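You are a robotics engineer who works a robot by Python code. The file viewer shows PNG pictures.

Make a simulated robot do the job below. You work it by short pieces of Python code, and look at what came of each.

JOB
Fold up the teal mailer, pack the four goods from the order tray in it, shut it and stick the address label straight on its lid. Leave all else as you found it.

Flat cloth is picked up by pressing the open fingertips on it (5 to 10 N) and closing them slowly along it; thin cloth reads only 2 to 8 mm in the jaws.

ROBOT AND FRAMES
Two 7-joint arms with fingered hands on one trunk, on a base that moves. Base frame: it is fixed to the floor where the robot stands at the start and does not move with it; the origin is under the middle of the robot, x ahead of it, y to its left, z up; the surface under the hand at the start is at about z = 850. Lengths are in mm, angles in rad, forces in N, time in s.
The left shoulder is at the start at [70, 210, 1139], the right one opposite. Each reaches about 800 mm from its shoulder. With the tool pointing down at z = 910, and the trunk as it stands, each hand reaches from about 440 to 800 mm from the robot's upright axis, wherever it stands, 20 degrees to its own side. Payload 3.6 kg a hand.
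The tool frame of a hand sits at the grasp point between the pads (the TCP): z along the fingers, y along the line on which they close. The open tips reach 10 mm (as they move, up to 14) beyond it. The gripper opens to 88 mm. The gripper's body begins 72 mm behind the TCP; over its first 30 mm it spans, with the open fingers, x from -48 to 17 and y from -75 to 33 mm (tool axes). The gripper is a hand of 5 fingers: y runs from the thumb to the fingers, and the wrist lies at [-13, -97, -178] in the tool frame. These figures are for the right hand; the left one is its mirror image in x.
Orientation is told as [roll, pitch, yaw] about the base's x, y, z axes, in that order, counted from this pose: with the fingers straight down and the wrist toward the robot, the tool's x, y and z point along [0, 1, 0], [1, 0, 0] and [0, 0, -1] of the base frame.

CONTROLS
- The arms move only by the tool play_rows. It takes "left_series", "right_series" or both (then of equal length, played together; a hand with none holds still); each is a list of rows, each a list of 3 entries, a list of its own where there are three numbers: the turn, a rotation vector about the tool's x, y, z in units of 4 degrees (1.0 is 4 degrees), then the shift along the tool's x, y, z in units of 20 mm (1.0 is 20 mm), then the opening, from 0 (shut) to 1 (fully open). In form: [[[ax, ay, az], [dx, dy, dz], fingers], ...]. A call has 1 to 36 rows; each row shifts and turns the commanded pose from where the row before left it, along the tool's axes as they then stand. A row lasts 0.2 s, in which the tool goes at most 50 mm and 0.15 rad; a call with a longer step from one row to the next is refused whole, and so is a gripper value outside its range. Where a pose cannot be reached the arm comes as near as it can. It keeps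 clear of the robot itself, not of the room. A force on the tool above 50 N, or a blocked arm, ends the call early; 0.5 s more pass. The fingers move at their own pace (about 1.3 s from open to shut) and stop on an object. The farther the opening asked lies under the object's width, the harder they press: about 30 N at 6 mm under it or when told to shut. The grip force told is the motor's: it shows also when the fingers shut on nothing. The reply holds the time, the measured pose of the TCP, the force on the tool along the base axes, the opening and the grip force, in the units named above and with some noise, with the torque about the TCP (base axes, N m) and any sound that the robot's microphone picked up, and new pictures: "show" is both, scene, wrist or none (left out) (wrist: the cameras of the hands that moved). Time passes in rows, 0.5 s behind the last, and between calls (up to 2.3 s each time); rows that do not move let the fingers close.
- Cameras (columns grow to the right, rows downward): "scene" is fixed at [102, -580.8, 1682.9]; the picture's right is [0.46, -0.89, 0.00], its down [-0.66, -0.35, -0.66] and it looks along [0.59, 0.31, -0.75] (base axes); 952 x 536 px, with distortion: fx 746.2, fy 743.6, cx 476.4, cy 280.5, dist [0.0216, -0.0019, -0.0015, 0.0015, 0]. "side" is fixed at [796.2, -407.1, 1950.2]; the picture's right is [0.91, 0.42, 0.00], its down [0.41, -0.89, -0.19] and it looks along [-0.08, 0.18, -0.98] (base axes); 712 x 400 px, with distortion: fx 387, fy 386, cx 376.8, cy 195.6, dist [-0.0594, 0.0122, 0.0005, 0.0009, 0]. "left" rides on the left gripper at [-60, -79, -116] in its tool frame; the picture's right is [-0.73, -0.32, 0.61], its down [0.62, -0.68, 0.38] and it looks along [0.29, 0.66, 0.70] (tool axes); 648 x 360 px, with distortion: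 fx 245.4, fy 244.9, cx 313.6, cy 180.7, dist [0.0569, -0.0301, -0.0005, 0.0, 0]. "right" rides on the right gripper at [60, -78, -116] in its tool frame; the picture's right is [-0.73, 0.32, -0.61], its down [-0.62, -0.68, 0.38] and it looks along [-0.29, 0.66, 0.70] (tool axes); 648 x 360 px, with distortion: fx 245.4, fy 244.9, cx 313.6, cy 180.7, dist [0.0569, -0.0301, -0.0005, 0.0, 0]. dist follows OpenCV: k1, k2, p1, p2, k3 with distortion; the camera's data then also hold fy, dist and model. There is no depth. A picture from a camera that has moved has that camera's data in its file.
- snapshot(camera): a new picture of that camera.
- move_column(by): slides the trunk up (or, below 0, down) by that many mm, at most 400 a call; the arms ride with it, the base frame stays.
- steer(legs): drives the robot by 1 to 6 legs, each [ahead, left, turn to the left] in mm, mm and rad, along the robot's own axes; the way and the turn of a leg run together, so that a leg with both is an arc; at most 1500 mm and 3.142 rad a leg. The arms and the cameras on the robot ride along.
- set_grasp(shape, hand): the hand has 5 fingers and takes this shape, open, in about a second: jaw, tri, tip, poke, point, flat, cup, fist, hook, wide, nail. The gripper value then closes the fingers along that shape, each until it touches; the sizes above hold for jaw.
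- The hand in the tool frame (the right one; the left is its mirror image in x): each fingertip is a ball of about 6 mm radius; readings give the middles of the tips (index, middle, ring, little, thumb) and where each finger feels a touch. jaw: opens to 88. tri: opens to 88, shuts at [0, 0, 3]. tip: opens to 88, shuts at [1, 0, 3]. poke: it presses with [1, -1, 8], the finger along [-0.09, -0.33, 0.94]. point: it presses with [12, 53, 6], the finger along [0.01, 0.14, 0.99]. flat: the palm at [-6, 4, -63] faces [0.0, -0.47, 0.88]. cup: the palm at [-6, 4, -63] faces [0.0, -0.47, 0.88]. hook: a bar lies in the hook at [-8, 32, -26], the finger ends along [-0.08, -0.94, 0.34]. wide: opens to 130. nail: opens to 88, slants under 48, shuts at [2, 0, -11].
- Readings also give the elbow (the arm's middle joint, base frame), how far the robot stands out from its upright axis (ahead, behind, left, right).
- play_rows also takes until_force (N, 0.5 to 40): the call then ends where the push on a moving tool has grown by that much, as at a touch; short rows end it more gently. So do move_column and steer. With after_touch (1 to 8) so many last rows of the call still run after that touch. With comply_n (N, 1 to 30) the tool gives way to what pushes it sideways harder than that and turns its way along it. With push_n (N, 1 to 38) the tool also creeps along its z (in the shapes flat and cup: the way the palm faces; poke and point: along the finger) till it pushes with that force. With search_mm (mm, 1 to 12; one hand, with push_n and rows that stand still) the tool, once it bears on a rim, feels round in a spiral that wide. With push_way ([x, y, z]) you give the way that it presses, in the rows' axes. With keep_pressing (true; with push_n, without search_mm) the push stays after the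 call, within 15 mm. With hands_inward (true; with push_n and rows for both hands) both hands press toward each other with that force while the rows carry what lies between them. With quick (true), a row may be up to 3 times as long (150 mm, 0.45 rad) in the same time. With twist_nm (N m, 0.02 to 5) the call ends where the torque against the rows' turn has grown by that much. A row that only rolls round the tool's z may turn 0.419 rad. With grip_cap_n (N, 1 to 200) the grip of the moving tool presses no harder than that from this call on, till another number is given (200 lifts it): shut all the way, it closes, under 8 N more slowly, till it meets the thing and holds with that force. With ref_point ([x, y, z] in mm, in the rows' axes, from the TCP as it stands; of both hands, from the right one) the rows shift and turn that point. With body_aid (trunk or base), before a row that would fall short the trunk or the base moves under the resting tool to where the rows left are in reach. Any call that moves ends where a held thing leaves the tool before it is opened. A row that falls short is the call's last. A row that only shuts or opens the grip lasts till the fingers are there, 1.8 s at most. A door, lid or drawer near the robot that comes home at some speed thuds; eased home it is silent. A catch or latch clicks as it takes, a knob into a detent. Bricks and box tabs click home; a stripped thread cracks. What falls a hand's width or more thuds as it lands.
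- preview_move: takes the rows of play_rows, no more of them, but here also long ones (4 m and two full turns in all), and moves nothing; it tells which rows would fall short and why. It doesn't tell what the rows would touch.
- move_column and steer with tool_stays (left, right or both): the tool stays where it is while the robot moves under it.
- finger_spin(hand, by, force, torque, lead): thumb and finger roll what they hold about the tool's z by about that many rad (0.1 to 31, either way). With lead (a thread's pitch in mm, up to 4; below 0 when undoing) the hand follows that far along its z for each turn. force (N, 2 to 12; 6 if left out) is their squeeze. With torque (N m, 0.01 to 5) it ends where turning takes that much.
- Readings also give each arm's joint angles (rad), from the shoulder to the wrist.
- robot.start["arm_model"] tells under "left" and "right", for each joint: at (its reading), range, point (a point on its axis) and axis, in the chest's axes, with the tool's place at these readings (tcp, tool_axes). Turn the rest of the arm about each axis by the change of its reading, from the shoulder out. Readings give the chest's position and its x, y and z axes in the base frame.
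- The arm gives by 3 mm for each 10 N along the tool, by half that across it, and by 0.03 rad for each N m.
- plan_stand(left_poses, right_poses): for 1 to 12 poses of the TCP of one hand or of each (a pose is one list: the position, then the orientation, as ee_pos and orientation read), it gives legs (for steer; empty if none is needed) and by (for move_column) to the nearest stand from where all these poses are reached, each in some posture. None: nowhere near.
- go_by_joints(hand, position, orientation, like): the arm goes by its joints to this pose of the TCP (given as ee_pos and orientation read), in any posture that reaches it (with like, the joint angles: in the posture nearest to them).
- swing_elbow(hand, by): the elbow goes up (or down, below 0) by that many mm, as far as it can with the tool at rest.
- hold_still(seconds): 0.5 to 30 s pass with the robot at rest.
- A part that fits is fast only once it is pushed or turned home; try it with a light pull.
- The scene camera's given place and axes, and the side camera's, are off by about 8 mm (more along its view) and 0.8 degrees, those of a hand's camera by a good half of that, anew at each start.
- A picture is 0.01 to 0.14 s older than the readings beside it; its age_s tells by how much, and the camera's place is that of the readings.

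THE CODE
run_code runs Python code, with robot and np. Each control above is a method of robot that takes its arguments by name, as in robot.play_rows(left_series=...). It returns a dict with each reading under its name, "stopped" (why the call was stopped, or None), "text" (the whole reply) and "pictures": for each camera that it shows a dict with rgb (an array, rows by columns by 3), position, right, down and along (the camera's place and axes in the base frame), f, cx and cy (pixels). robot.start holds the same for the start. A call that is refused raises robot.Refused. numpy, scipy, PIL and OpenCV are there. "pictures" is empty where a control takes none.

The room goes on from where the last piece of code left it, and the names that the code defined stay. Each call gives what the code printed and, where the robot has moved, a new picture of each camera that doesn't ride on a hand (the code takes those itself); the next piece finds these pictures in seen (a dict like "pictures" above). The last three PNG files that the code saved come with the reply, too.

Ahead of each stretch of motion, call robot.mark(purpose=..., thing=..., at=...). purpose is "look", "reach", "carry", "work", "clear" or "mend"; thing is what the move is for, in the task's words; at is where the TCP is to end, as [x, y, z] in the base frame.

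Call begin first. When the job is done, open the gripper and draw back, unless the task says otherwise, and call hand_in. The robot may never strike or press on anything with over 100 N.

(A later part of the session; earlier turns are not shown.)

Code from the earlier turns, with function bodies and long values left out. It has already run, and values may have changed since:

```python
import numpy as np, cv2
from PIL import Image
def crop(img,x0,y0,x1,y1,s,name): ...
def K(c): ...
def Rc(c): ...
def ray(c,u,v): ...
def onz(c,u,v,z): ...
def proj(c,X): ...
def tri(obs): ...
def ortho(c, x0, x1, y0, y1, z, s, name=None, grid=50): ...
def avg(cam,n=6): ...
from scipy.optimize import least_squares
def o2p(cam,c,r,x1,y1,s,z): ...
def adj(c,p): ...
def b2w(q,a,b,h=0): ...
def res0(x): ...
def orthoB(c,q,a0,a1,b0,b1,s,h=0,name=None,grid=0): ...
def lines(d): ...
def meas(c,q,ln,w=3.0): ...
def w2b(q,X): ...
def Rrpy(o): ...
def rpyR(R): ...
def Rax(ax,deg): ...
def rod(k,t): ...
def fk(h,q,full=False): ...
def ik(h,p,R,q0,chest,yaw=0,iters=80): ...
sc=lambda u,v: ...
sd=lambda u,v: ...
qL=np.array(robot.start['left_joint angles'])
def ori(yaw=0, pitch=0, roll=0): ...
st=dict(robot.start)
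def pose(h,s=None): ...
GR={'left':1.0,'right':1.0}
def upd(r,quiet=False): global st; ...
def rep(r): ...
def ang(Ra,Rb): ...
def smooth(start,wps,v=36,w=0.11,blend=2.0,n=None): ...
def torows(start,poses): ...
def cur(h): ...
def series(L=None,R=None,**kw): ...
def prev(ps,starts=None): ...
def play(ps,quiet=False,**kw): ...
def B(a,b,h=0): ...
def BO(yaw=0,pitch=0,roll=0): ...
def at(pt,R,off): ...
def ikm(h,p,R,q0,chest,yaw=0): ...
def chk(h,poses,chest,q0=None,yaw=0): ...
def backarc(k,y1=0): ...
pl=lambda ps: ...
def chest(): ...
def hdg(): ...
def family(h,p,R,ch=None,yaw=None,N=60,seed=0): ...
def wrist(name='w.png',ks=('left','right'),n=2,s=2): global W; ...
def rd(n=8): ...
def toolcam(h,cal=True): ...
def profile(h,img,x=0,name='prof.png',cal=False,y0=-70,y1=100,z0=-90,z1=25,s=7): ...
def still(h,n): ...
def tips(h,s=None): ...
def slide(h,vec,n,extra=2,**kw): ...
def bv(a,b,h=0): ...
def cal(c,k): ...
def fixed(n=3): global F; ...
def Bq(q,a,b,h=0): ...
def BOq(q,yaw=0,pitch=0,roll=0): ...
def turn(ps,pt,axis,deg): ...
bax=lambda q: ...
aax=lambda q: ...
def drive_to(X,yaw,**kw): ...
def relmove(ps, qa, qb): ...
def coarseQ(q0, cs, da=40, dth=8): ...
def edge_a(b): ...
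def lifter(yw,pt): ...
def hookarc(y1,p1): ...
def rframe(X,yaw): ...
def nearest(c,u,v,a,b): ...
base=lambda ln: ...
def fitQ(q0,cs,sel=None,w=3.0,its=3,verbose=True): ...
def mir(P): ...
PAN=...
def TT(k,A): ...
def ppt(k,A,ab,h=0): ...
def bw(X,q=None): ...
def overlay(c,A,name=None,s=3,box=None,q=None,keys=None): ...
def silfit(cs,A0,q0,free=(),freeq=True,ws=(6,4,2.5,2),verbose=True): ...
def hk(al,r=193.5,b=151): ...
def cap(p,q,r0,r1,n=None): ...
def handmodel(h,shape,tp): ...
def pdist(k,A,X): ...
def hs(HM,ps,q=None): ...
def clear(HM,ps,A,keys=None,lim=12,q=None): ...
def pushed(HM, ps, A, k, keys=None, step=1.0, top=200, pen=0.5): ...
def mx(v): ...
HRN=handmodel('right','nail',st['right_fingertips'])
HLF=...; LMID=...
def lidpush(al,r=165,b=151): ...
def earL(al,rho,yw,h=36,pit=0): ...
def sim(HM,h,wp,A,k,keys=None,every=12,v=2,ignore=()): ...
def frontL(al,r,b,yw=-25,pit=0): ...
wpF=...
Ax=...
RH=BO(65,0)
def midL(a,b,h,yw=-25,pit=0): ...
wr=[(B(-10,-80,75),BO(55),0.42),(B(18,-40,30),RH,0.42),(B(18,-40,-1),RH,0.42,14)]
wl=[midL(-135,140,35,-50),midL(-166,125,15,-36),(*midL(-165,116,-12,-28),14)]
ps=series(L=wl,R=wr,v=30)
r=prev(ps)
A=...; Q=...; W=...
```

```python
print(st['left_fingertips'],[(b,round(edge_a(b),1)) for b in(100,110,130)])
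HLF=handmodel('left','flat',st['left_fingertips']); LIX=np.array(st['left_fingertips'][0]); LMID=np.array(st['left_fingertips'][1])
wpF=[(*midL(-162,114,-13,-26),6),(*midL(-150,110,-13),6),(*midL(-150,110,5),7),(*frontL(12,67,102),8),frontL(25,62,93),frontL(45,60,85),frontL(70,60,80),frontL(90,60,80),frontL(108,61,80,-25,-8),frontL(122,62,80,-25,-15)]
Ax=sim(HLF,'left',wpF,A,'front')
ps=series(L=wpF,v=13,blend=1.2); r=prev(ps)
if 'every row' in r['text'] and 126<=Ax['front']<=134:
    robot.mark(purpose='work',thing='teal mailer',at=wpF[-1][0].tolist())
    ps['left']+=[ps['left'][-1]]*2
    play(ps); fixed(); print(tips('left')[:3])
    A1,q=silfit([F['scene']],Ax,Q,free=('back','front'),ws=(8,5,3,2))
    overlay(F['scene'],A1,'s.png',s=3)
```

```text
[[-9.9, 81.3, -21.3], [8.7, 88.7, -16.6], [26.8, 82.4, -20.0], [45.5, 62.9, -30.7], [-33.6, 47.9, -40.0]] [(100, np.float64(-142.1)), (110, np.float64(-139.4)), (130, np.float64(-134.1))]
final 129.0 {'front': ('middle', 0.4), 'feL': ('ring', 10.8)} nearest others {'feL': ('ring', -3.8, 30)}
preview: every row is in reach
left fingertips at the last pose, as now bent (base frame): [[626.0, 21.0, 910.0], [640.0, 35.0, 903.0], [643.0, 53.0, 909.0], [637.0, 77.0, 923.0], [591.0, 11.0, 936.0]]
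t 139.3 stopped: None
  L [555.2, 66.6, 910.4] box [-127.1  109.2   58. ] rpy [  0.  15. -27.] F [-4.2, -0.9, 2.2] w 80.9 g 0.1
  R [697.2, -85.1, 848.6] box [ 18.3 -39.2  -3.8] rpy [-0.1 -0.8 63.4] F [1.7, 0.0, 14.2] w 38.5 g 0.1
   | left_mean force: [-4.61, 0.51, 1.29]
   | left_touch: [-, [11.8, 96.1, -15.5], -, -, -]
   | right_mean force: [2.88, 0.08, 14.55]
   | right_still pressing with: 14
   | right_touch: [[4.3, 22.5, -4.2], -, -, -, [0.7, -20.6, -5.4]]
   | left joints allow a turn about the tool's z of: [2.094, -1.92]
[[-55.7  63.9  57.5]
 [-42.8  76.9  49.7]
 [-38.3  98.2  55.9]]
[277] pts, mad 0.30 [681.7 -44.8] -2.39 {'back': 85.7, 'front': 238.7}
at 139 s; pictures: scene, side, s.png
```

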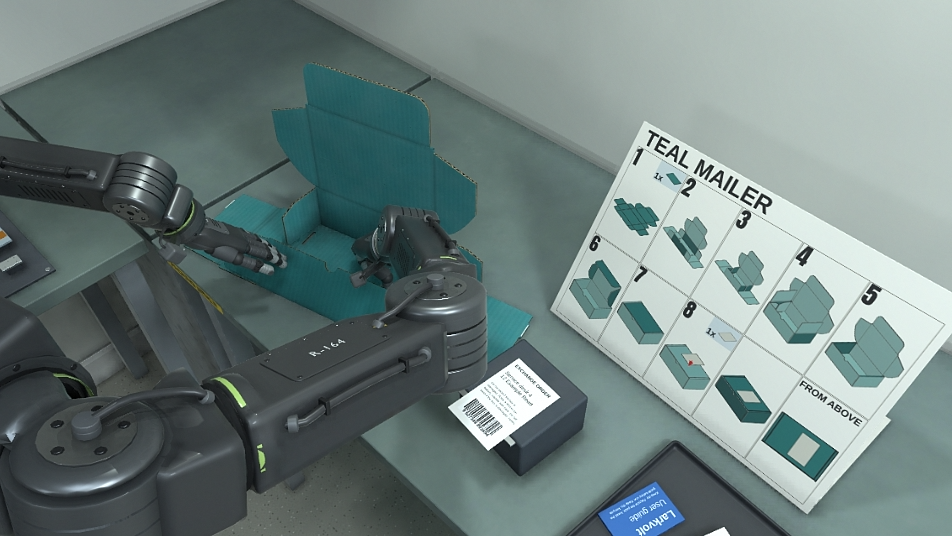

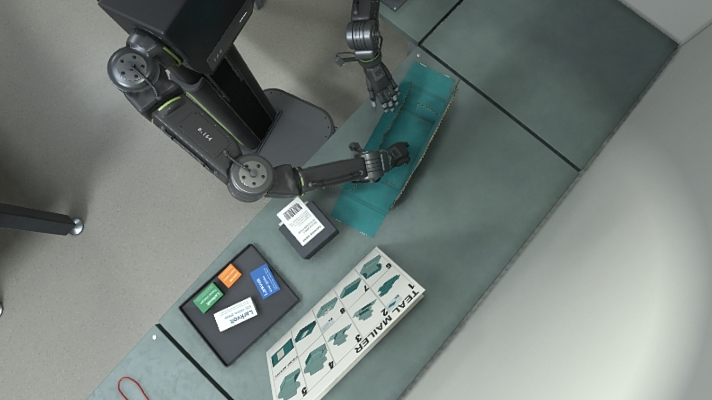

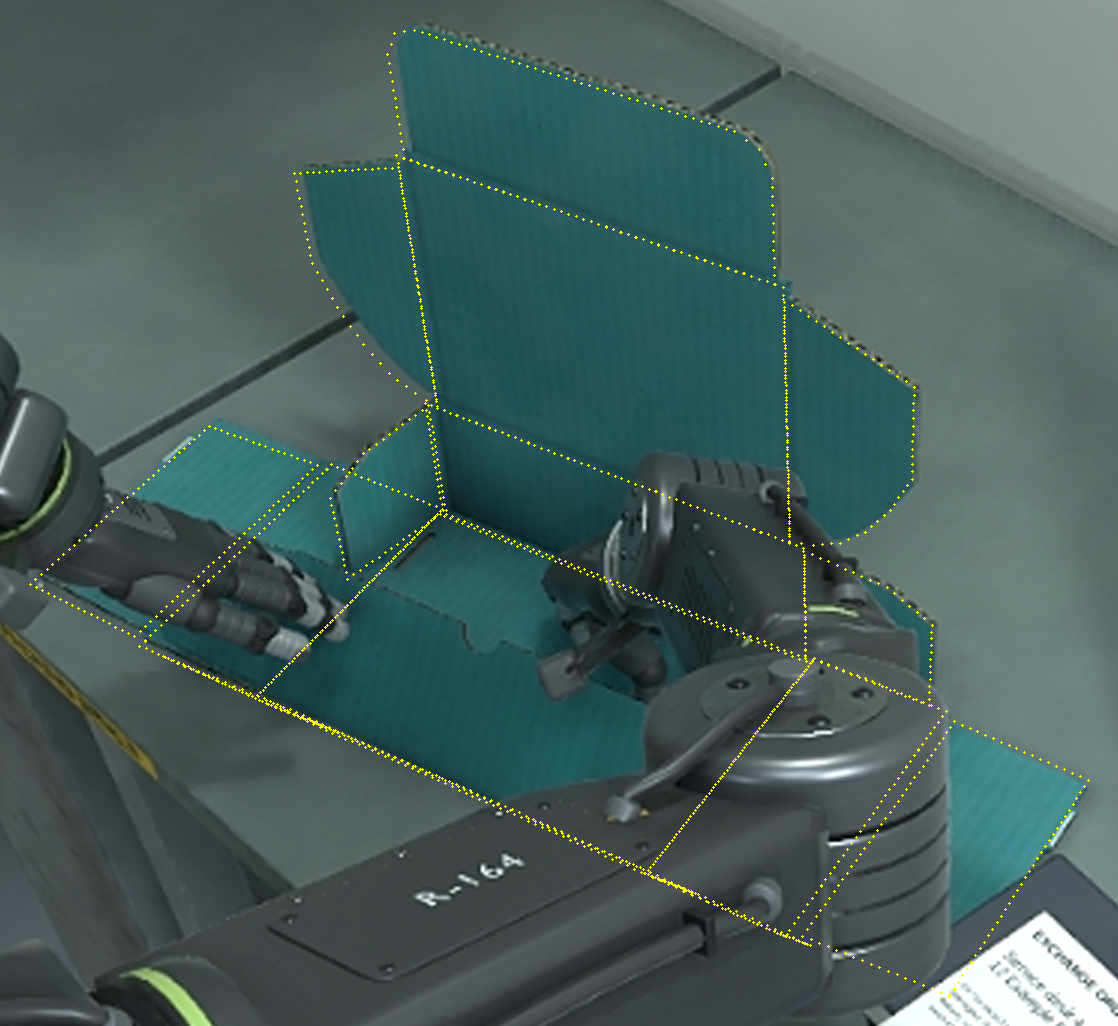

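```python
A1,Q=silfit([F['scene']],{**A,'front':125},q,free=('back',),ws=(5,3,2))
def multi(c,A,k,angs,keys,box,s=6):
    im=cv2.resize(c['rgb'],None,fx=s,fy=s,interpolation=cv2.INTER_CUBIC); im=np.clip(255*(im/255.)**.75,0,255).astype('u1')
    for an,col in zip(angs,[(255,0,0),(255,255,0),(0,255,255),(255,0,255)]):
        for kk in keys:
            P_=ppt(kk,{**A,k:an},PAN[kk][3]); P_=np.vstack([np.linspace(P_[i],P_[(i+1)%len(P_)],max(2,int(np.linalg.norm(P_[i]-P_[(i+1)%len(P_)])/4))) for i in range(len(P_))])
            for u,v in (proj(c,bw(P_))+.5)*s:
                if abs(u)<9999: cv2.circle(im,(int(u),int(v)),1,col,-1)
    x0,y0,x1,y1=[int(b*s) for b in box]; return im[y0:y1,x0:x1]
Image.fromarray(multi(F['scene'],A1,'front',(115,125,135),['front','feL'],(210,200,400,330))).save('s.png')
```

```text
[257] pts, mad 0.38 [681.3 -44.7] -2.41 {'back': 85.6}
at 139 s; pictures: s.png
```

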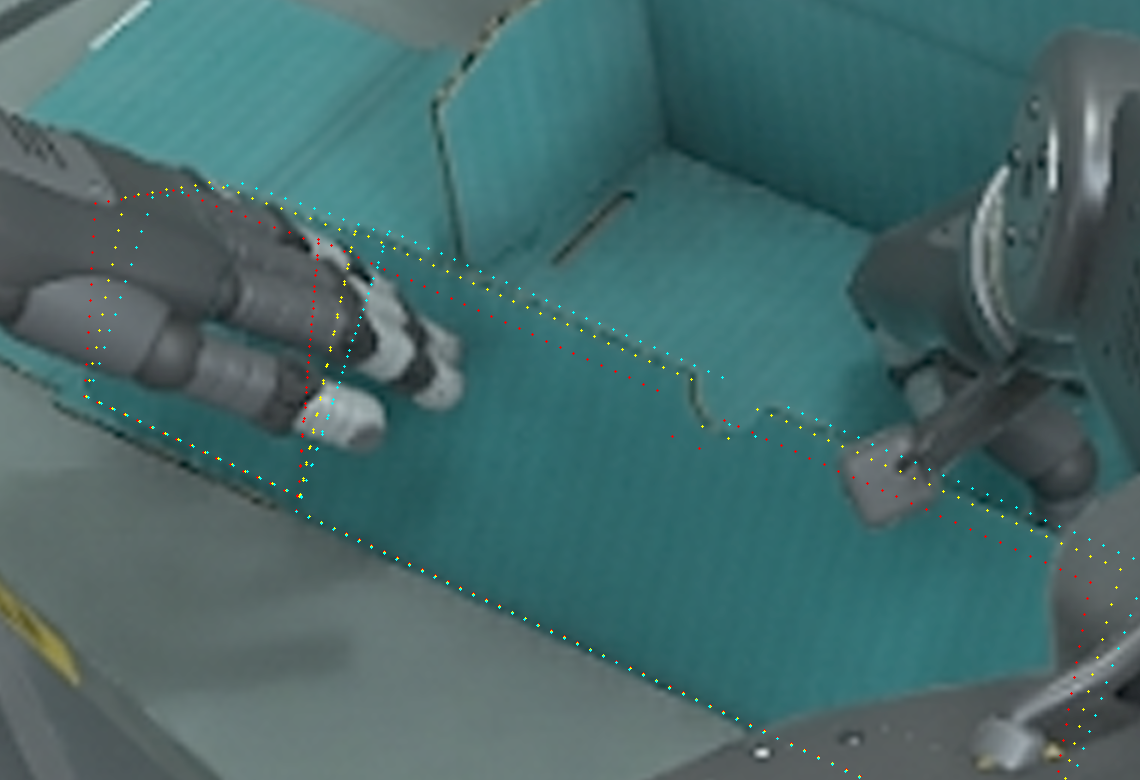

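```python
A=dict(A1); A.update(front=86,beL=80)
def fearL(al,rho,yw,h=42,pit=0):
    t=np.radians(al); R=BO(yw,pit); return (at(B(-79+rho*np.sin(t),114.5+rho*np.cos(t),h),R,LMID),R,1.0)
back_=[frontL(105,61,80,-25,-10),frontL(85,58,82,-25,-5),(*midL(-105,105,48,-27,-3),16),(*midL(-102,155,44,-30,0),20)]
wpE=[fearL(-14,47,-30),fearL(10,47,-33),fearL(40,46,-48,42,-8),fearL(70,44,-68,43,-18),fearL(95,43,-86,44,-25),fearL(119,44,-100,44,-28)]
Ax=dict(A); worst={}
for i,p_ in enumerate(smooth(back_[1],[w[:3] for w in back_[2:]]+wpE,v=1.5,w=.01,blend=4)):
    Ax=pushed(HLF,p_,Ax,'feL')
    if i%14==0: print(Ax['feL'],clear(HLF,p_,Ax))
print(Ax['feL'],clear(HLF,p_,Ax),clear(HRN,cur('right'),Ax,lim=25))
ps=series(L=back_+wpE,v=13,w=.1,blend=1.2); r=prev(ps)
```

```text
1.0 {'front': ('middle', -6.0), 'feL': ('little', -0.3)}
1.0 {'front': ('ring', 4.2), 'feL': ('ring', 4.2)}
1.0 {}
1.0 {}
1.0 {}
1.0 {'feL': ('ring', 2.1)}
17.0 {'feL': ('middle', 0.2)}
33.0 {'feL': ('middle', -0.0)}
46.0 {'feL': ('middle', -0.4)}
59.0 {'feL': ('middle', -0.1)}
70.0 {'feL': ('middle', -0.4)}
79.0 {'feL': ('middle', -0.4)}
91.0 {'feL': ('middle', -0.3)}
103.0 {'feL': ('index', -0.4), 'beL': ('little', 8.6)}
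119.0 {'front': ('thumb', 11.3), 'feL': ('index', -0.4), 'beL': ('little', 6.1)}
136.0 {'front': ('thumb', 7.5), 'feL': ('index', -0.2)}
138.0 {'front': ('thumb', 7.0), 'feL': ('index', -0.4)} {'base': ('thumb', 1.6), 'front': ('cam', 24.2), 'back': ('little', 11.0), 'lid': ('palm', 17.9)}
preview: every row is in reach
left fingertips at the last pose, as now bent (base frame): [[628.0, 60.0, 904.0], [644.0, 51.0, 896.0], [665.0, 51.0, 903.0], [685.0, 59.0, 921.0], [608.0, 84.0, 936.0]]
at 139 s; pictures: scene, side
```

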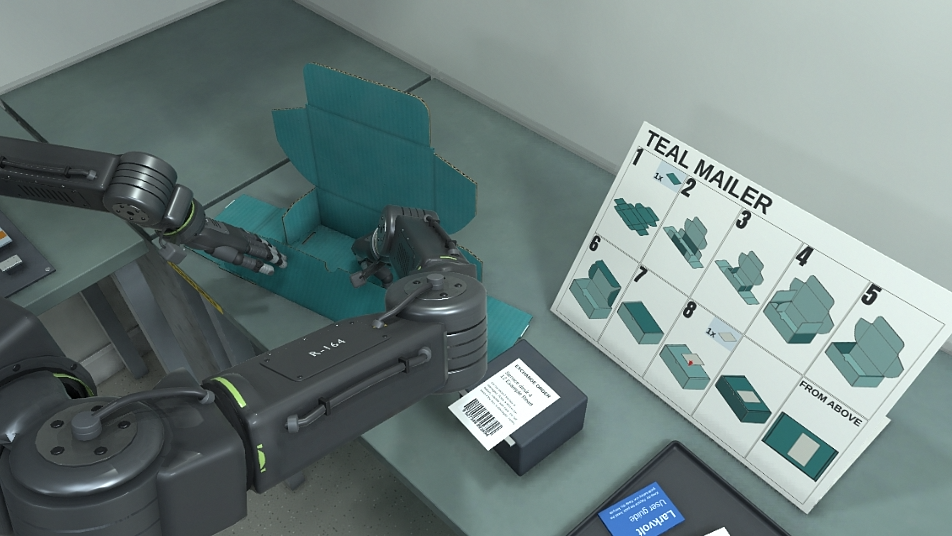

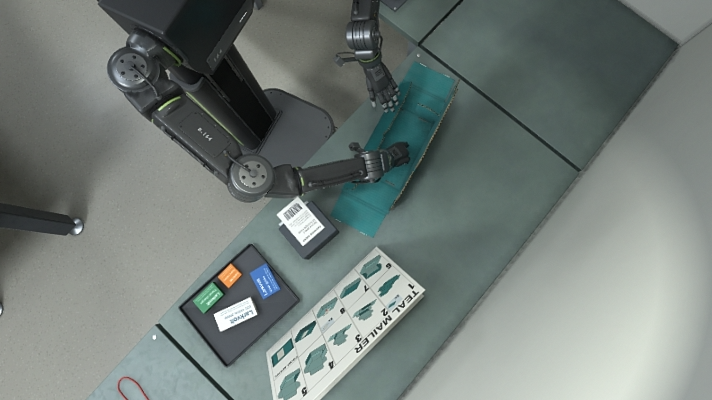

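```python
back_=[frontL(105,61,80,-25,-10),frontL(85,58,82,-25,-5),(*midL(-105,105,42,-27,-3),16),(*midL(-102,155,32,-30,0),20)]
wpE=[fearL(-14,47,-30,30),fearL(10,47,-33,30),fearL(40,46,-48,32,-8),fearL(70,44,-68,38,-18),fearL(95,43,-86,44,-25),fearL(113,44,-98,44,-28)]
out=[fearL(95,43,-88,44,-25),(*fearL(60,50,-82,46,-20),14),(*midL(-40,185,55,-75,-10),20)]
robot.mark(purpose='work',thing='teal mailer',at=wpE[-1][0].tolist())
ps=series(L=back_+wpE,v=13,w=.11,blend=1.2); ps['left']+=[ps['left'][-1]]*2
r=play(ps); fixed()
A1,q=silfit([F['scene']],{**A,'feL':130},Q,free=('back',),ws=(5,3,2)); Q=q
i1=multi(F['scene'],A1,'feL',(120,130,140),['feL'],(215,170,375,320),5)
if not r['stopped']:
    robot.mark(purpose='clear',thing='teal mailer',at=out[-1][0].tolist())
    play(series(L=out,v=14,blend=1.2),True); fixed()
    i2=multi(F['scene'],A1,'feL',(80,90,100),['feL','front'],(215,170,375,320),5)
    Image.fromarray(np.hstack([i1,i2])).save('s.png')
```

```text
t 145.1 stopped: None
  L [652.9, 140.9, 923.9] box [-36.2 184.3  71.5] rpy [  0.3  28.2 -99.8] F [0.6, 1.6, -0.3] w 0.0 g 0.0
  R [697.3, -84.7, 848.4] box [ 17.7 -39.3  -4. ] rpy [-0.1 -0.7 63.3] F [2.1, 0.9, 12.9] w 38.3 g 0.2
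   | left_mean force: [0.32, 1.14, 0.14]
   | left_touch: [-, [5.3, 96.6, -17.6], -, -, -]
   | right_mean force: [1.75, 0.19, 13.22]
   | right_still pressing with: 14
   | right_touch: [[4.3, 21.7, -4.5], -, -, -, [-1.1, -21.2, -5.4]]
   | left joints allow a turn about the tool's z of: [0.873, -1.571]
[249] pts, mad 0.40 [681.2 -44.7] -2.42 {'back': 85.6}
at 147 s; pictures: scene, side, s.png
```

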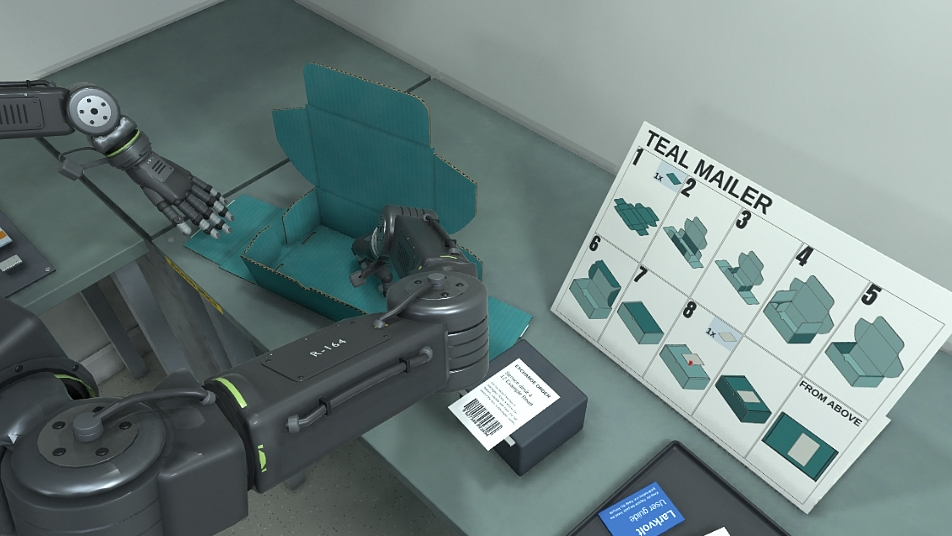

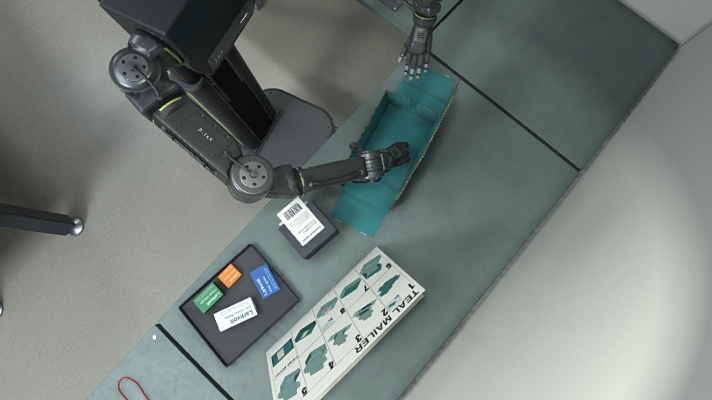

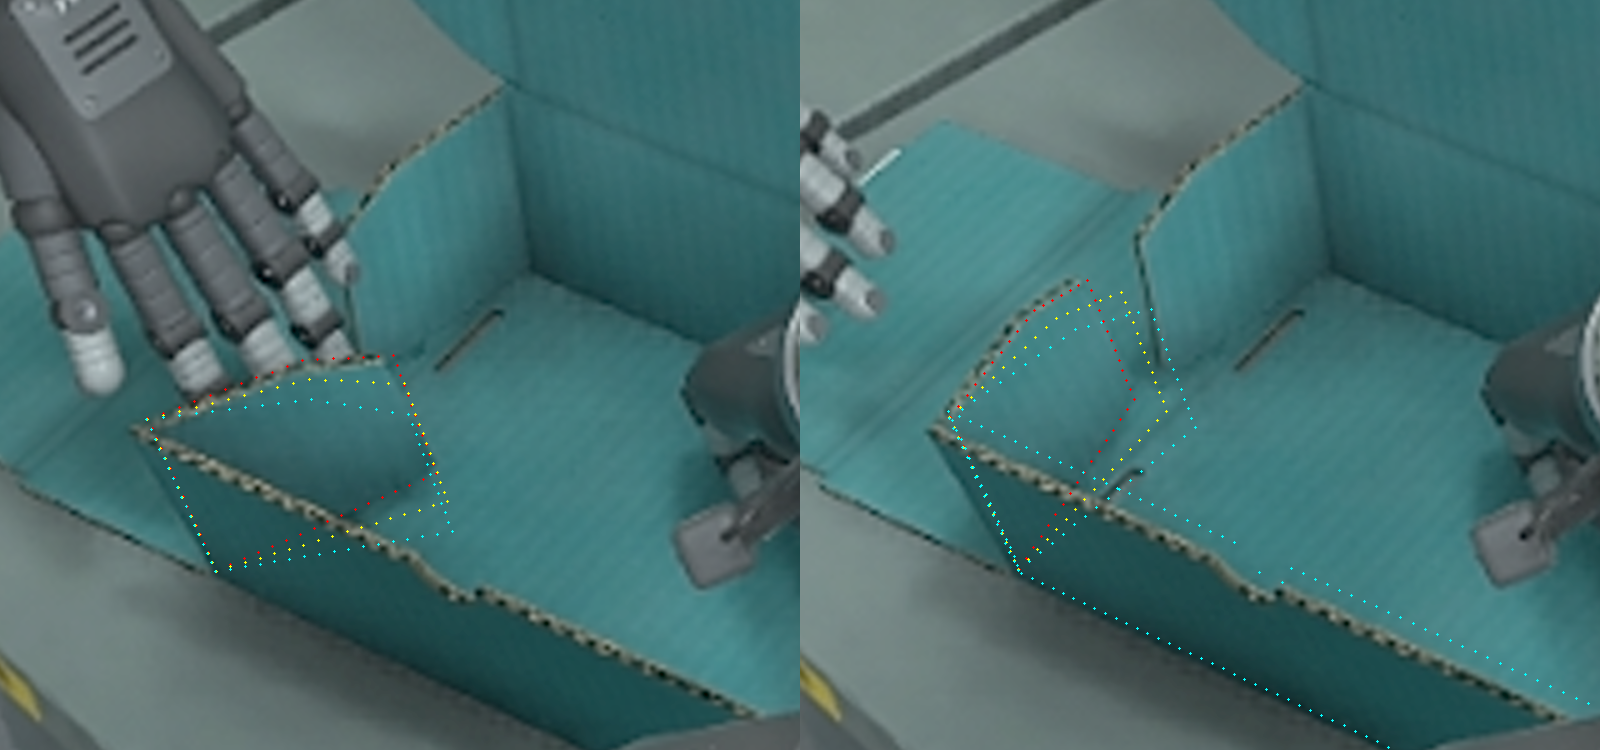

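```python
A=dict(A1); A.update(front=80,feL=80,beL=80)
def hingefit(c,A,k,pan,ab,uv,h=-1.2):
    f=lambda x:(proj(c,bw(ppt(pan,{**A,k:x[0]},ab,h)))[0]-uv)
    s=least_squares(f,[A[k]]); return round(float(s.x[0]),1),s.fun.round(1)
print(hingefit(F['scene'],A,'front','front',(-152,114.5),[215+(933-800)/5-.4,170+430/5-.4]),hingefit(F['scene'],A,'front','front',(-142,0),[215+(1262-800)/5-.4,170+597/5-.4]))
def wallpose(ang_,r=48,b=-25,g=0.5,yw=0):
    t=np.radians(ang_); R=BO(yw,90-ang_); return (B(-76-r*np.cos(t),b,-1.2+r*np.sin(t)),R,g)
p,R=pose('right')
wr=[(p+[0,0,35],R,0.42,18),(B(-25,-35,105),BO(35,3),0.42),(wallpose(80,110)[0],BO(0,10),0.42)]
wl=[midL(-48,300,45,-72,0),(*midL(-48,298,6.5,-75,0),14)]
ps=series(L=wl,R=wr,v=30,w=.13); r=prev(ps)
print([clear(HRN,x,A,lim=8) for x in ps['right']],[clear(HLF,x,A,lim=8) for x in ps['left']])
if 'every row' in r['text']:
    robot.mark(purpose='reach',thing='teal mailer',at=wallpose(80)[0].tolist())
    play(ps,True)
    upd(robot.set_grasp(shape='jaw',hand='right'),True); GR['right']=1.0
    play(series(R=[wallpose(80,85,g=.6),(*wallpose(80,48,g=.35),14)],v=16,blend=1.2))
    print(tips('right')); print(tips('left'))
    fixed(); A,Q=silfit([F['scene']],A,Q,free=('back',),ws=(5,3,2))
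    W={'right':avg('right',2)}; Image.fromarray(overlay(cal(W['right'],'right'),A,s=2,box=(0,0,648,360),keys=['front','base','feL','beL'])).save('w.png')
```

```text
(81.4, array([-0.4, -0.3])) (81.6, array([-1. , -0.8]))
preview: every row is in reach
left fingertips at the last pose, as now bent (base frame): [[627.0, 262.0, 859.0], [647.0, 256.0, 856.0], [664.0, 266.0, 862.0], [678.0, 289.0, 872.0], [596.0, 286.0, 882.0]]
right fingertips at the last pose, as now bent (base frame): [[607.0, -66.0, 968.0], [574.0, -73.0, 991.0], [570.0, -87.0, 998.0], [567.0, -95.0, 1003.0], [557.0, -63.0, 959.0]]
[{'base': ('thumb', 6.8)}, {}, {}, {}, {}, {}, {}, {}, {}, {}, {}, {}, {}] [{}, {}, {}, {}, {}, {}, {}, {}, {}, {}, {}, {}, {}]
t 153.8 stopped: None
  L [619.7, 339.3, 841.1] box [-77.7 381.1 -11.3] rpy [ -0.5  -0.2 -77.2] F [0.0, -0.3, -0.2] w 0.0 g 0.0
  R [595.2, -65.2, 898.7] box [-85.1 -24.1  46.3] rpy [-0.1 -9.9 -2.7] F [0.7, -0.1, -0.4] w 30.2 g 0.1
   | right joints allow a turn about the tool's z of: [1.396, -6.283]
[[ -66.2  -18.7   46.7]
 [ -63.7  -34.3   47.8]
 [ -63.3  -47.1   49. ]
 [ -64.4  -58.9   59.8]
 [-102.8  -24.2   41.7]]
[[-65.4 303.    5.8]
 [-45.7 298.5   4.9]
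 [-28.2 309.1   8.7]
 [-17.  332.5  19.2]
 [-97.2 326.2  29.1]]
[239] pts, mad 0.28 [682.5 -44.6] -2.37 {'back': 85.9}
at 154 s; pictures: scene, side, w.png
```

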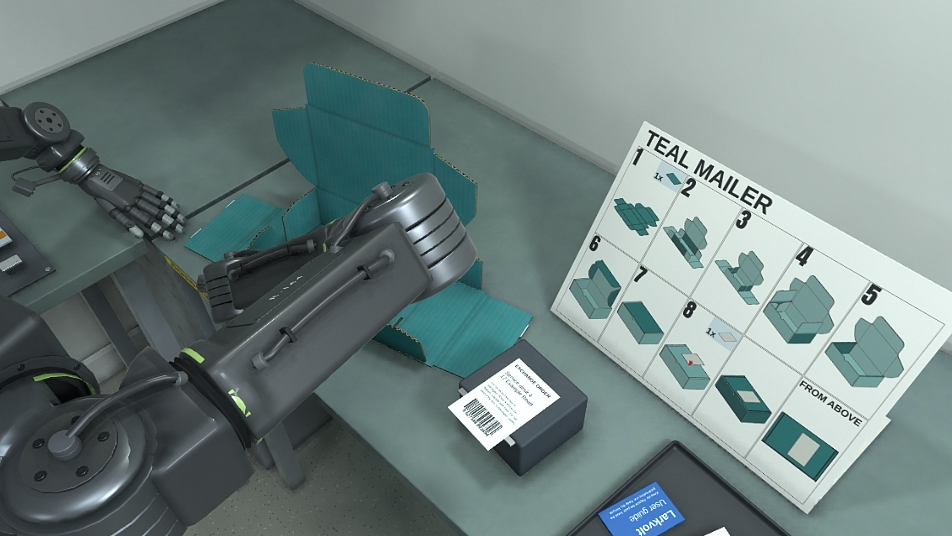

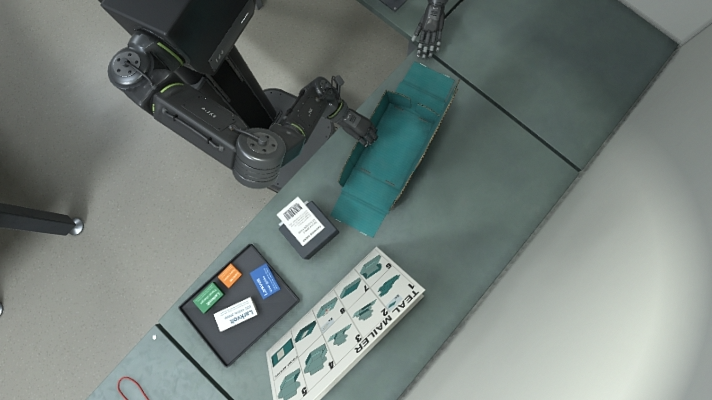

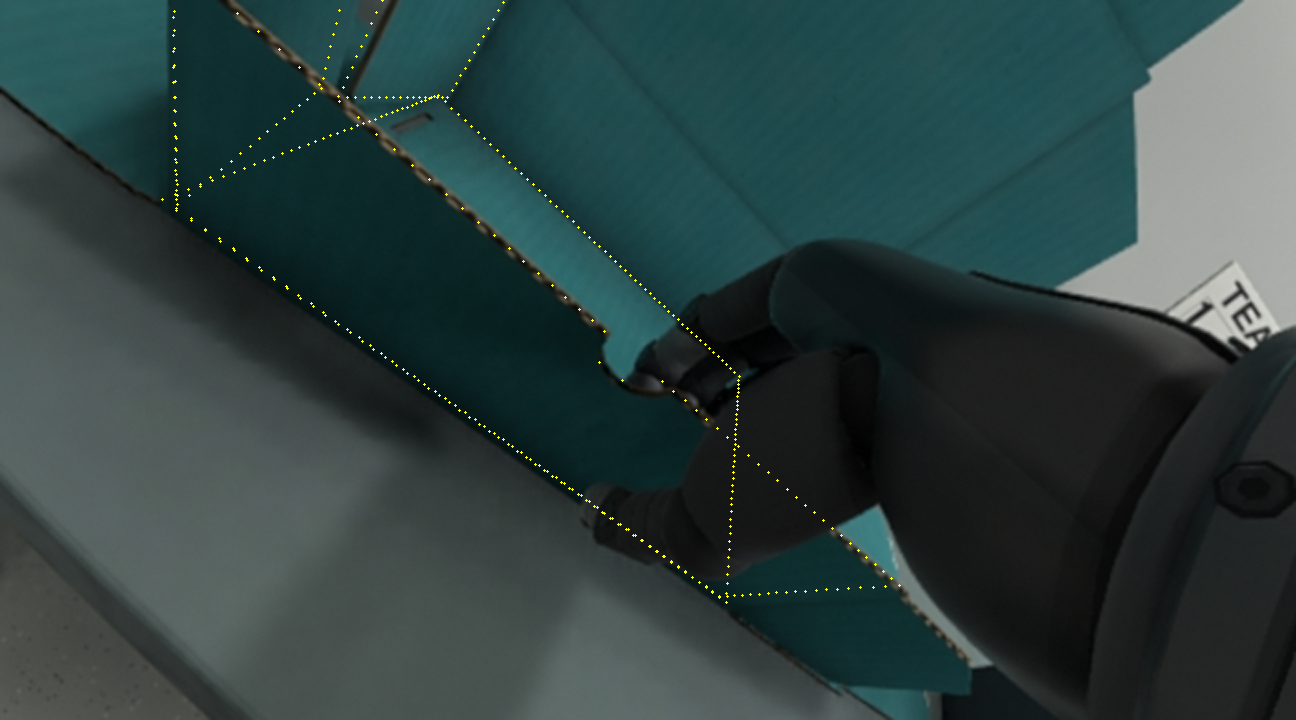

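```python
robot.mark(purpose='work',thing='teal mailer',at=(pose('right')[0]+[0,0,42]).tolist())
def grip(h,g,n=1,**kw):
    GR[h]=g; return upd(robot.play_rows(**{h+'_series':still(h,n)},**kw))
grip('right',0.0,grip_cap_n=15); print(st['right_fingertips'])
P0=cur('right')
wp=[turn(P0,B(77,0,-2.4),bax(Q),t) for t in(4,8,12,16)]
play(series(R=wp,v=11,blend=1.3))
W={'left':avg('left',2)}; Image.fromarray(cv2.resize(W['left']['rgb'],None,fx=2,fy=2,interpolation=cv2.INTER_CUBIC)).save('w.png')
```

```text
t 155.4 stopped: None
  L [619.9, 339.4, 841.1] box [-78.4 381.1 -11.3] rpy [ -0.5  -0.2 -77.2] F [0.4, 0.6, 0.6] w 0.0 g 0.1
  R [595.3, -65.0, 898.7] box [-86.3 -24.   46.3] rpy [ 0.  -9.8 -2.6] F [1.3, 0.6, -1.3] w 0.0 g 14.9
   | left_mean force: [0.01, 0.13, 0.21]
   | right_mean force: [0.08, 0.01, 0.31]
   | right_touch: [[2.0, -1.1, 2.5], [-8.1, -0.9, 3.0], [-22.8, -2.0, 0.6], [-36.8, -2.1, -9.2], [-0.6, -4.7, 2.9]]
   | right joints allow a turn about the tool's z of: [1.396, -6.283]
[[2.2, 1.5, 2.8], [-8.2, 3.0, 2.9], [-22.8, 2.5, 0.4], [-36.1, 2.3, -9.5], [-0.3, -7.7, 3.1]]
t 157.1 stopped: None
  L [619.9, 339.4, 841.2] box [-78.4 381.1 -11.2] rpy [ -0.5  -0.2 -77.2] F [0.1, -0.1, -0.5] w 0.0 g 0.1
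  R [614.9, -66.2, 940.6] box [-66.7 -24.4  88.2] rpy [ 0.1  6.4 -2.5] F [0.1, 1.2, 0.1] w 0.0 g 15.1
   | right_touch: [[3.1, -0.8, 3.4], [-8.8, -0.5, 2.9], [-22.2, -2.4, 1.9], [-37.0, -2.6, -10.1], [0.2, -3.8, 2.7]]
   | right joints allow a turn about the tool's z of: [1.396, -0.873]
at 157 s; pictures: scene, side, w.png
```

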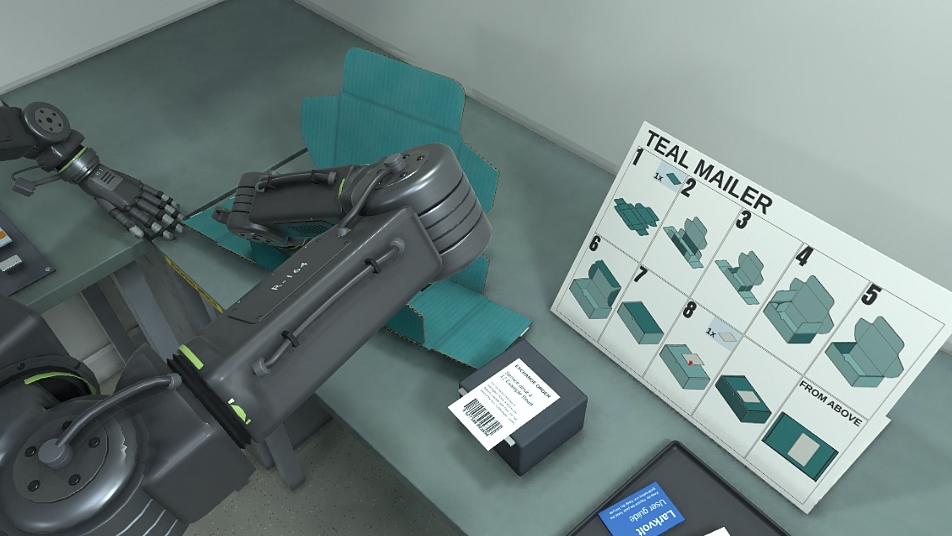

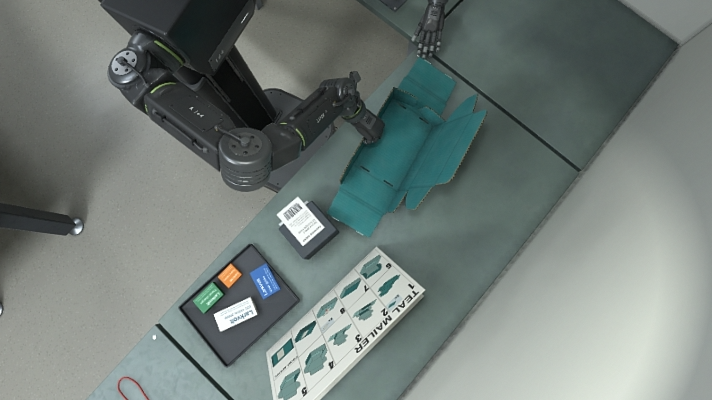

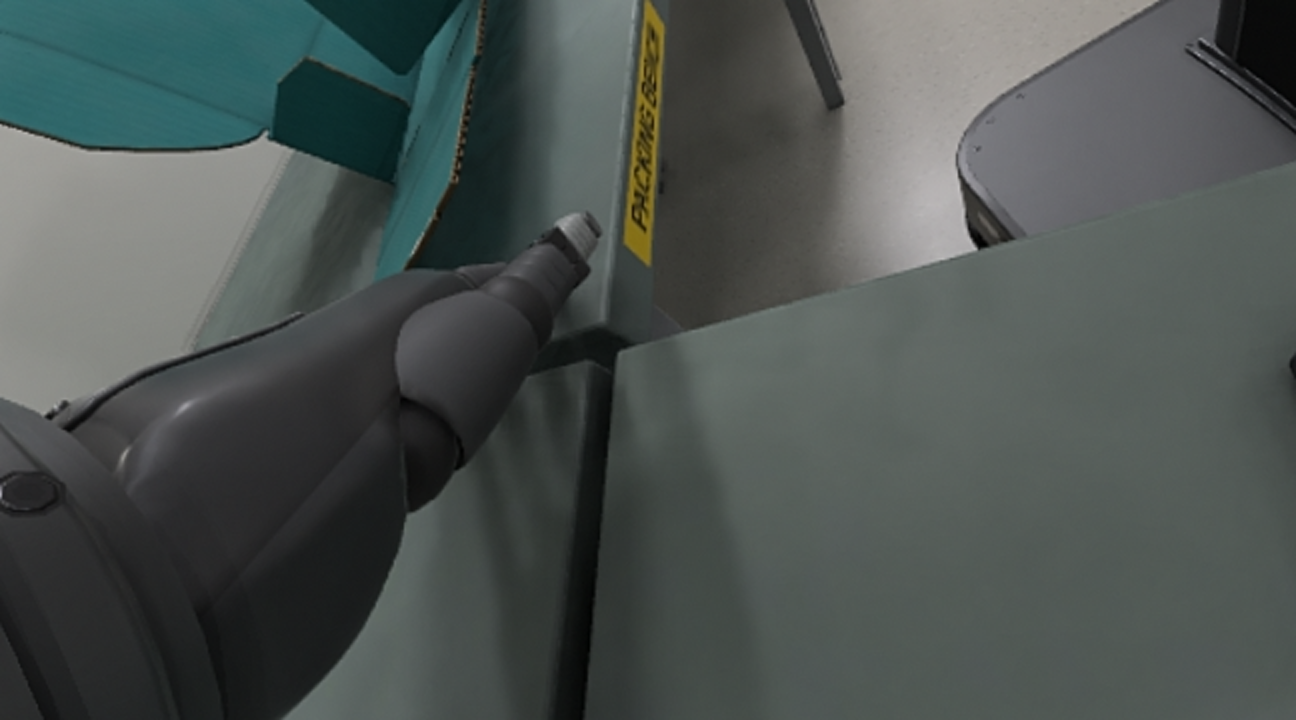

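```python
fixed(); X,e=tri([(F['scene'],181.5,221.5),(F['side'],419.5,57)]); print(w2b(Q,X),e)
if w2b(Q,X)[2]>27:
    robot.mark(purpose='reach',thing='teal mailer',at=midL(-44,257,5,-75)[0].tolist())
    play(series(L=[midL(-44,257,5.5,-78)],v=14,blend=1.3),True); print(tips('left')[:3])
    robot.mark(purpose='work',thing='teal mailer',at=P0[0].tolist())
    Pup=turn(P0,B(-76,0,-1.2),bax(Q),8)
    wp=[turn(P0,B(77,0,-2.4),bax(Q),t) for t in(10,5)]+[turn(Pup,B(77,0,-2.4),bax(Q),0.5)]
    play(series(R=wp,v=11,blend=1.3),True)
    upd(robot.play_rows(right_series=still('right',5),push_n=6,keep_pressing=True))
    fixed(); A.update(front=89,sideL=8); A,Q=silfit([F['scene'],F['side']],A,Q,free=('back','sideL'),ws=(5,3,2))
    overlay(F['side'],A,'d.png',s=5)
```

```text
[-56.139 274.984  38.952] [array([0.8, 0.4]), array([-0. , -0.4])]
[[-64.3 264.1   5.4]
 [-44.9 258.6   4.6]
 [-27.  268.2   8.6]]
t 161.8 stopped: None
  L [624.2, 300.9, 842.0] box [-72.5 342.8 -10.4] rpy [  0.2  -0.1 -80.2] F [-0.3, 0.0, 0.4] w 0.0 g 0.1
  R [604.4, -64.8, 897.4] box [-77.2 -23.4  45. ] rpy [ 0.  -1.5 -2.6] F [-0.7, 0.2, 6.1] w 0.0 g 14.7
   | left_mean force: [-0.21, 0.43, -0.22]
   | left_touch: [-, -, [26.8, 78.6, -32.5], -, -]
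   | right_mean force: [0.06, 0.1, 2.91]
   | right_still pressing with: 6
   | right_touch: [[3.2, -0.6, 3.7], [-8.9, -1.4, 5.0], [-23.5, -1.5, -0.2], [-36.1, -4.1, -10.6], [-0.1, -3.5, 1.9]]
   | right joints allow a turn about the tool's z of: [1.745, -2.967]
[229, 357] pts, mad 0.45 [683.3 -50.5] -5.42 {'back': 84.3, 'sideL': 8.5}
at 162 s; pictures: scene, side, d.png
```

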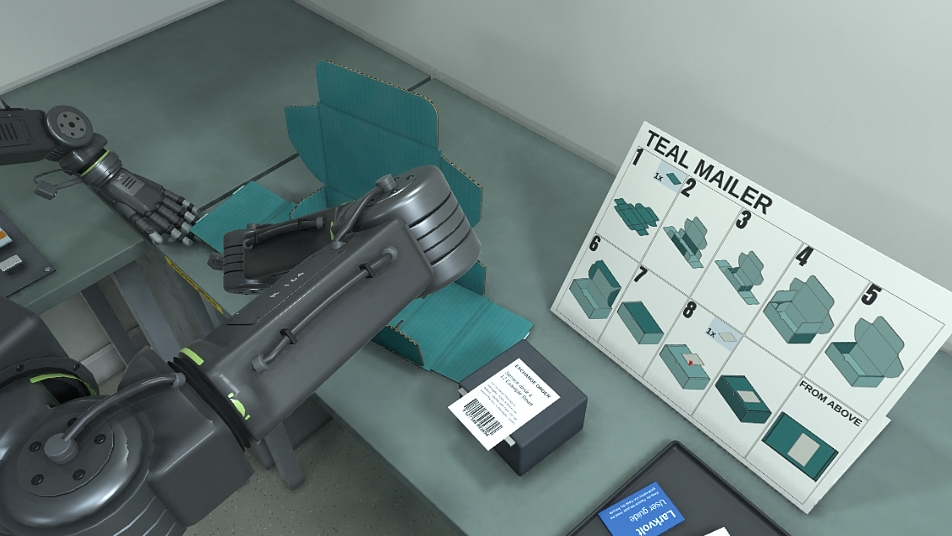

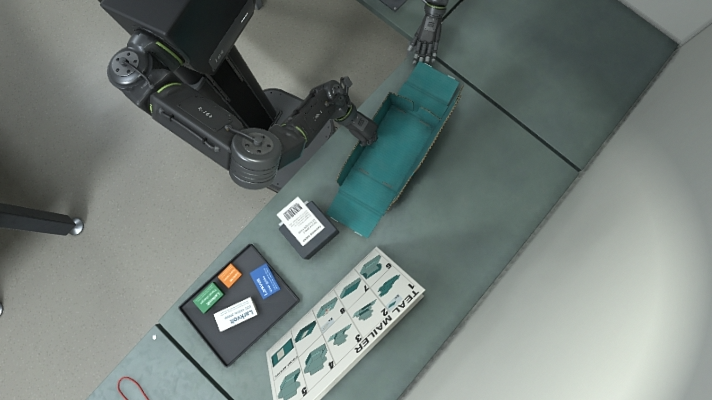

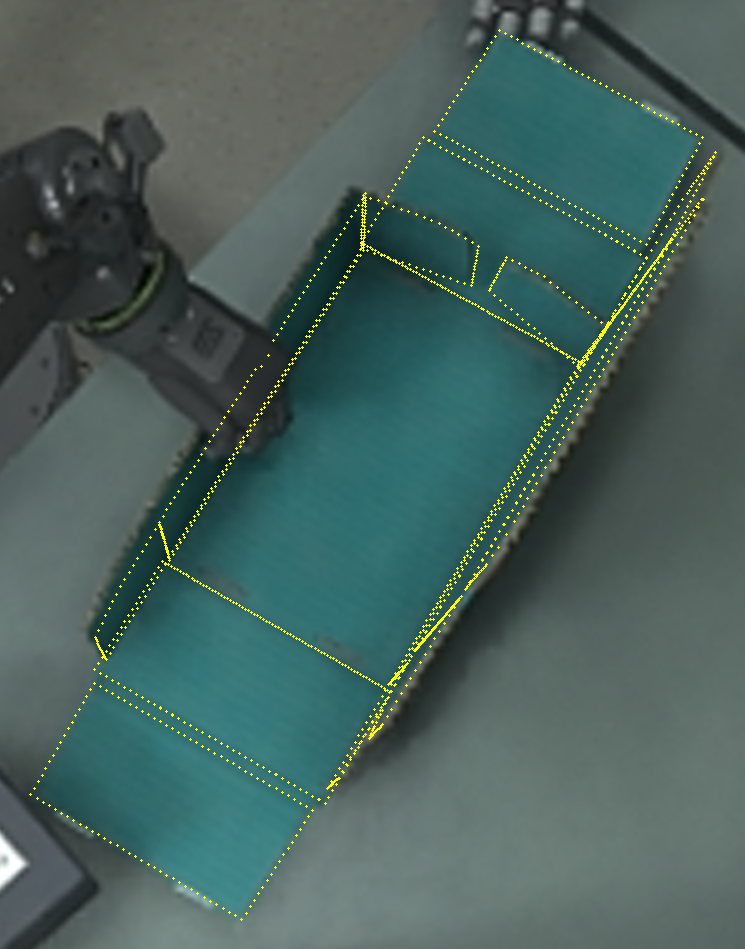

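```python
print(tips('left')[:3],tips('right')[[1,4]])
robot.mark(purpose='work',thing='teal mailer',at=pose('right')[0].tolist())
play(series(R=[turn(cur('right'),B(-76,0,-1.2),bax(Q),4.5)],n=4,blend=1),True,push_n=6,keep_pressing=True)
def sideL(al,r,a,yw=-80,pit=0):
    t=np.radians(al); return midL(a,117.7+r*np.cos(t),-1.2+r*np.sin(t),yw,pit)
wp=[sideL(8,141,-52,-77),sideL(20,138,-42,-78),sideL(35,137,-32),sideL(50,137,-26),sideL(65,137,-24),sideL(78,137,-24),sideL(90,136,-24)]
Ax=sim(HLF,'left',wp,{**A,'topL':6,'inL':5,'sideL':4,'feL':90,'beL':90},'sideL',keys=['inL'])
ps=series(L=wp,v=15,blend=1.3); r=prev(ps)
if 'every row' in r['text']:
    robot.mark(purpose='work',thing='teal mailer',at=wp[-1][0].tolist())
    ps['left']+=[ps['left'][-1]]*3
    play(ps); fixed(); print(tips('left')[:3])
    A1,q=silfit([F['scene'],F['side']],Ax,Q,free=('back',),ws=(5,3,2))
    W={'right':avg('right',2)}
    i1=overlay(cal(W['right'],'right'),A1,s=2,box=(0,0,400,300),keys=['front','sideL','topL','inL','beL'],q=q)
    i2=overlay(F['side'],A1,s=6,box=(360,55,470,155),keys=['sideL','topL','inL'],q=q)
    Image.fromarray(np.hstack([i1,i2])).save('w.png')
```

```text
[[-79.9 266.1   6.5]
 [-61.  262.9   2.6]
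 [-42.8 272.1   9.8]] [[-73.  -30.5  42.4]
 [-83.6 -22.1  42.1]]
final 89.0 {'inL': ('middle', 1.2)} nearest others {}
preview: every row is in reach
left fingertips at the last pose, as now bent (base frame): [[651.0, 77.0, 987.0], [671.0, 68.0, 984.0], [689.0, 76.0, 990.0], [706.0, 96.0, 1000.0], [625.0, 105.0, 1010.0]]
t 167.3 stopped: None
  L [653.9, 156.1, 971.5] box [-48.8 202.9 119.1] rpy [ -0.1   0.2 -85.6] F [0.6, 1.3, 0.6] w 0.0 g 0.0
  R [608.6, -67.9, 898.2] box [-72.7 -24.4  45.8] rpy [ 0.2  2.7 -2.7] F [-1.6, -2.0, 5.6] w 0.0 g 14.8
   | left_mean force: [-0.01, 0.46, 0.59]
   | left_touch: [-, [5.9, 97.6, -17.0], -, -, -]
   | right_mean force: [-0.89, -2.05, 5.72]
   | right_still pressing with: 6
   | right_touch: [[6.6, 0.8, 4.3], [-8.0, -0.3, 3.8], [-22.5, -1.0, 0.3], [-34.9, -3.1, -10.2], [-0.2, -3.4, 2.3]]
   | left joints allow a turn about the tool's z of: [0.698, -3.316]
[[-44.2 123.9 135.9]
 [-25.4 115.4 137. ]
 [ -8.9 128.3 135.6]]
[186, 367] pts, mad 0.48 [685.3 -52. ] -6.08 {'back': 84.6}
at 167 s; pictures: scene, side, w.png
```

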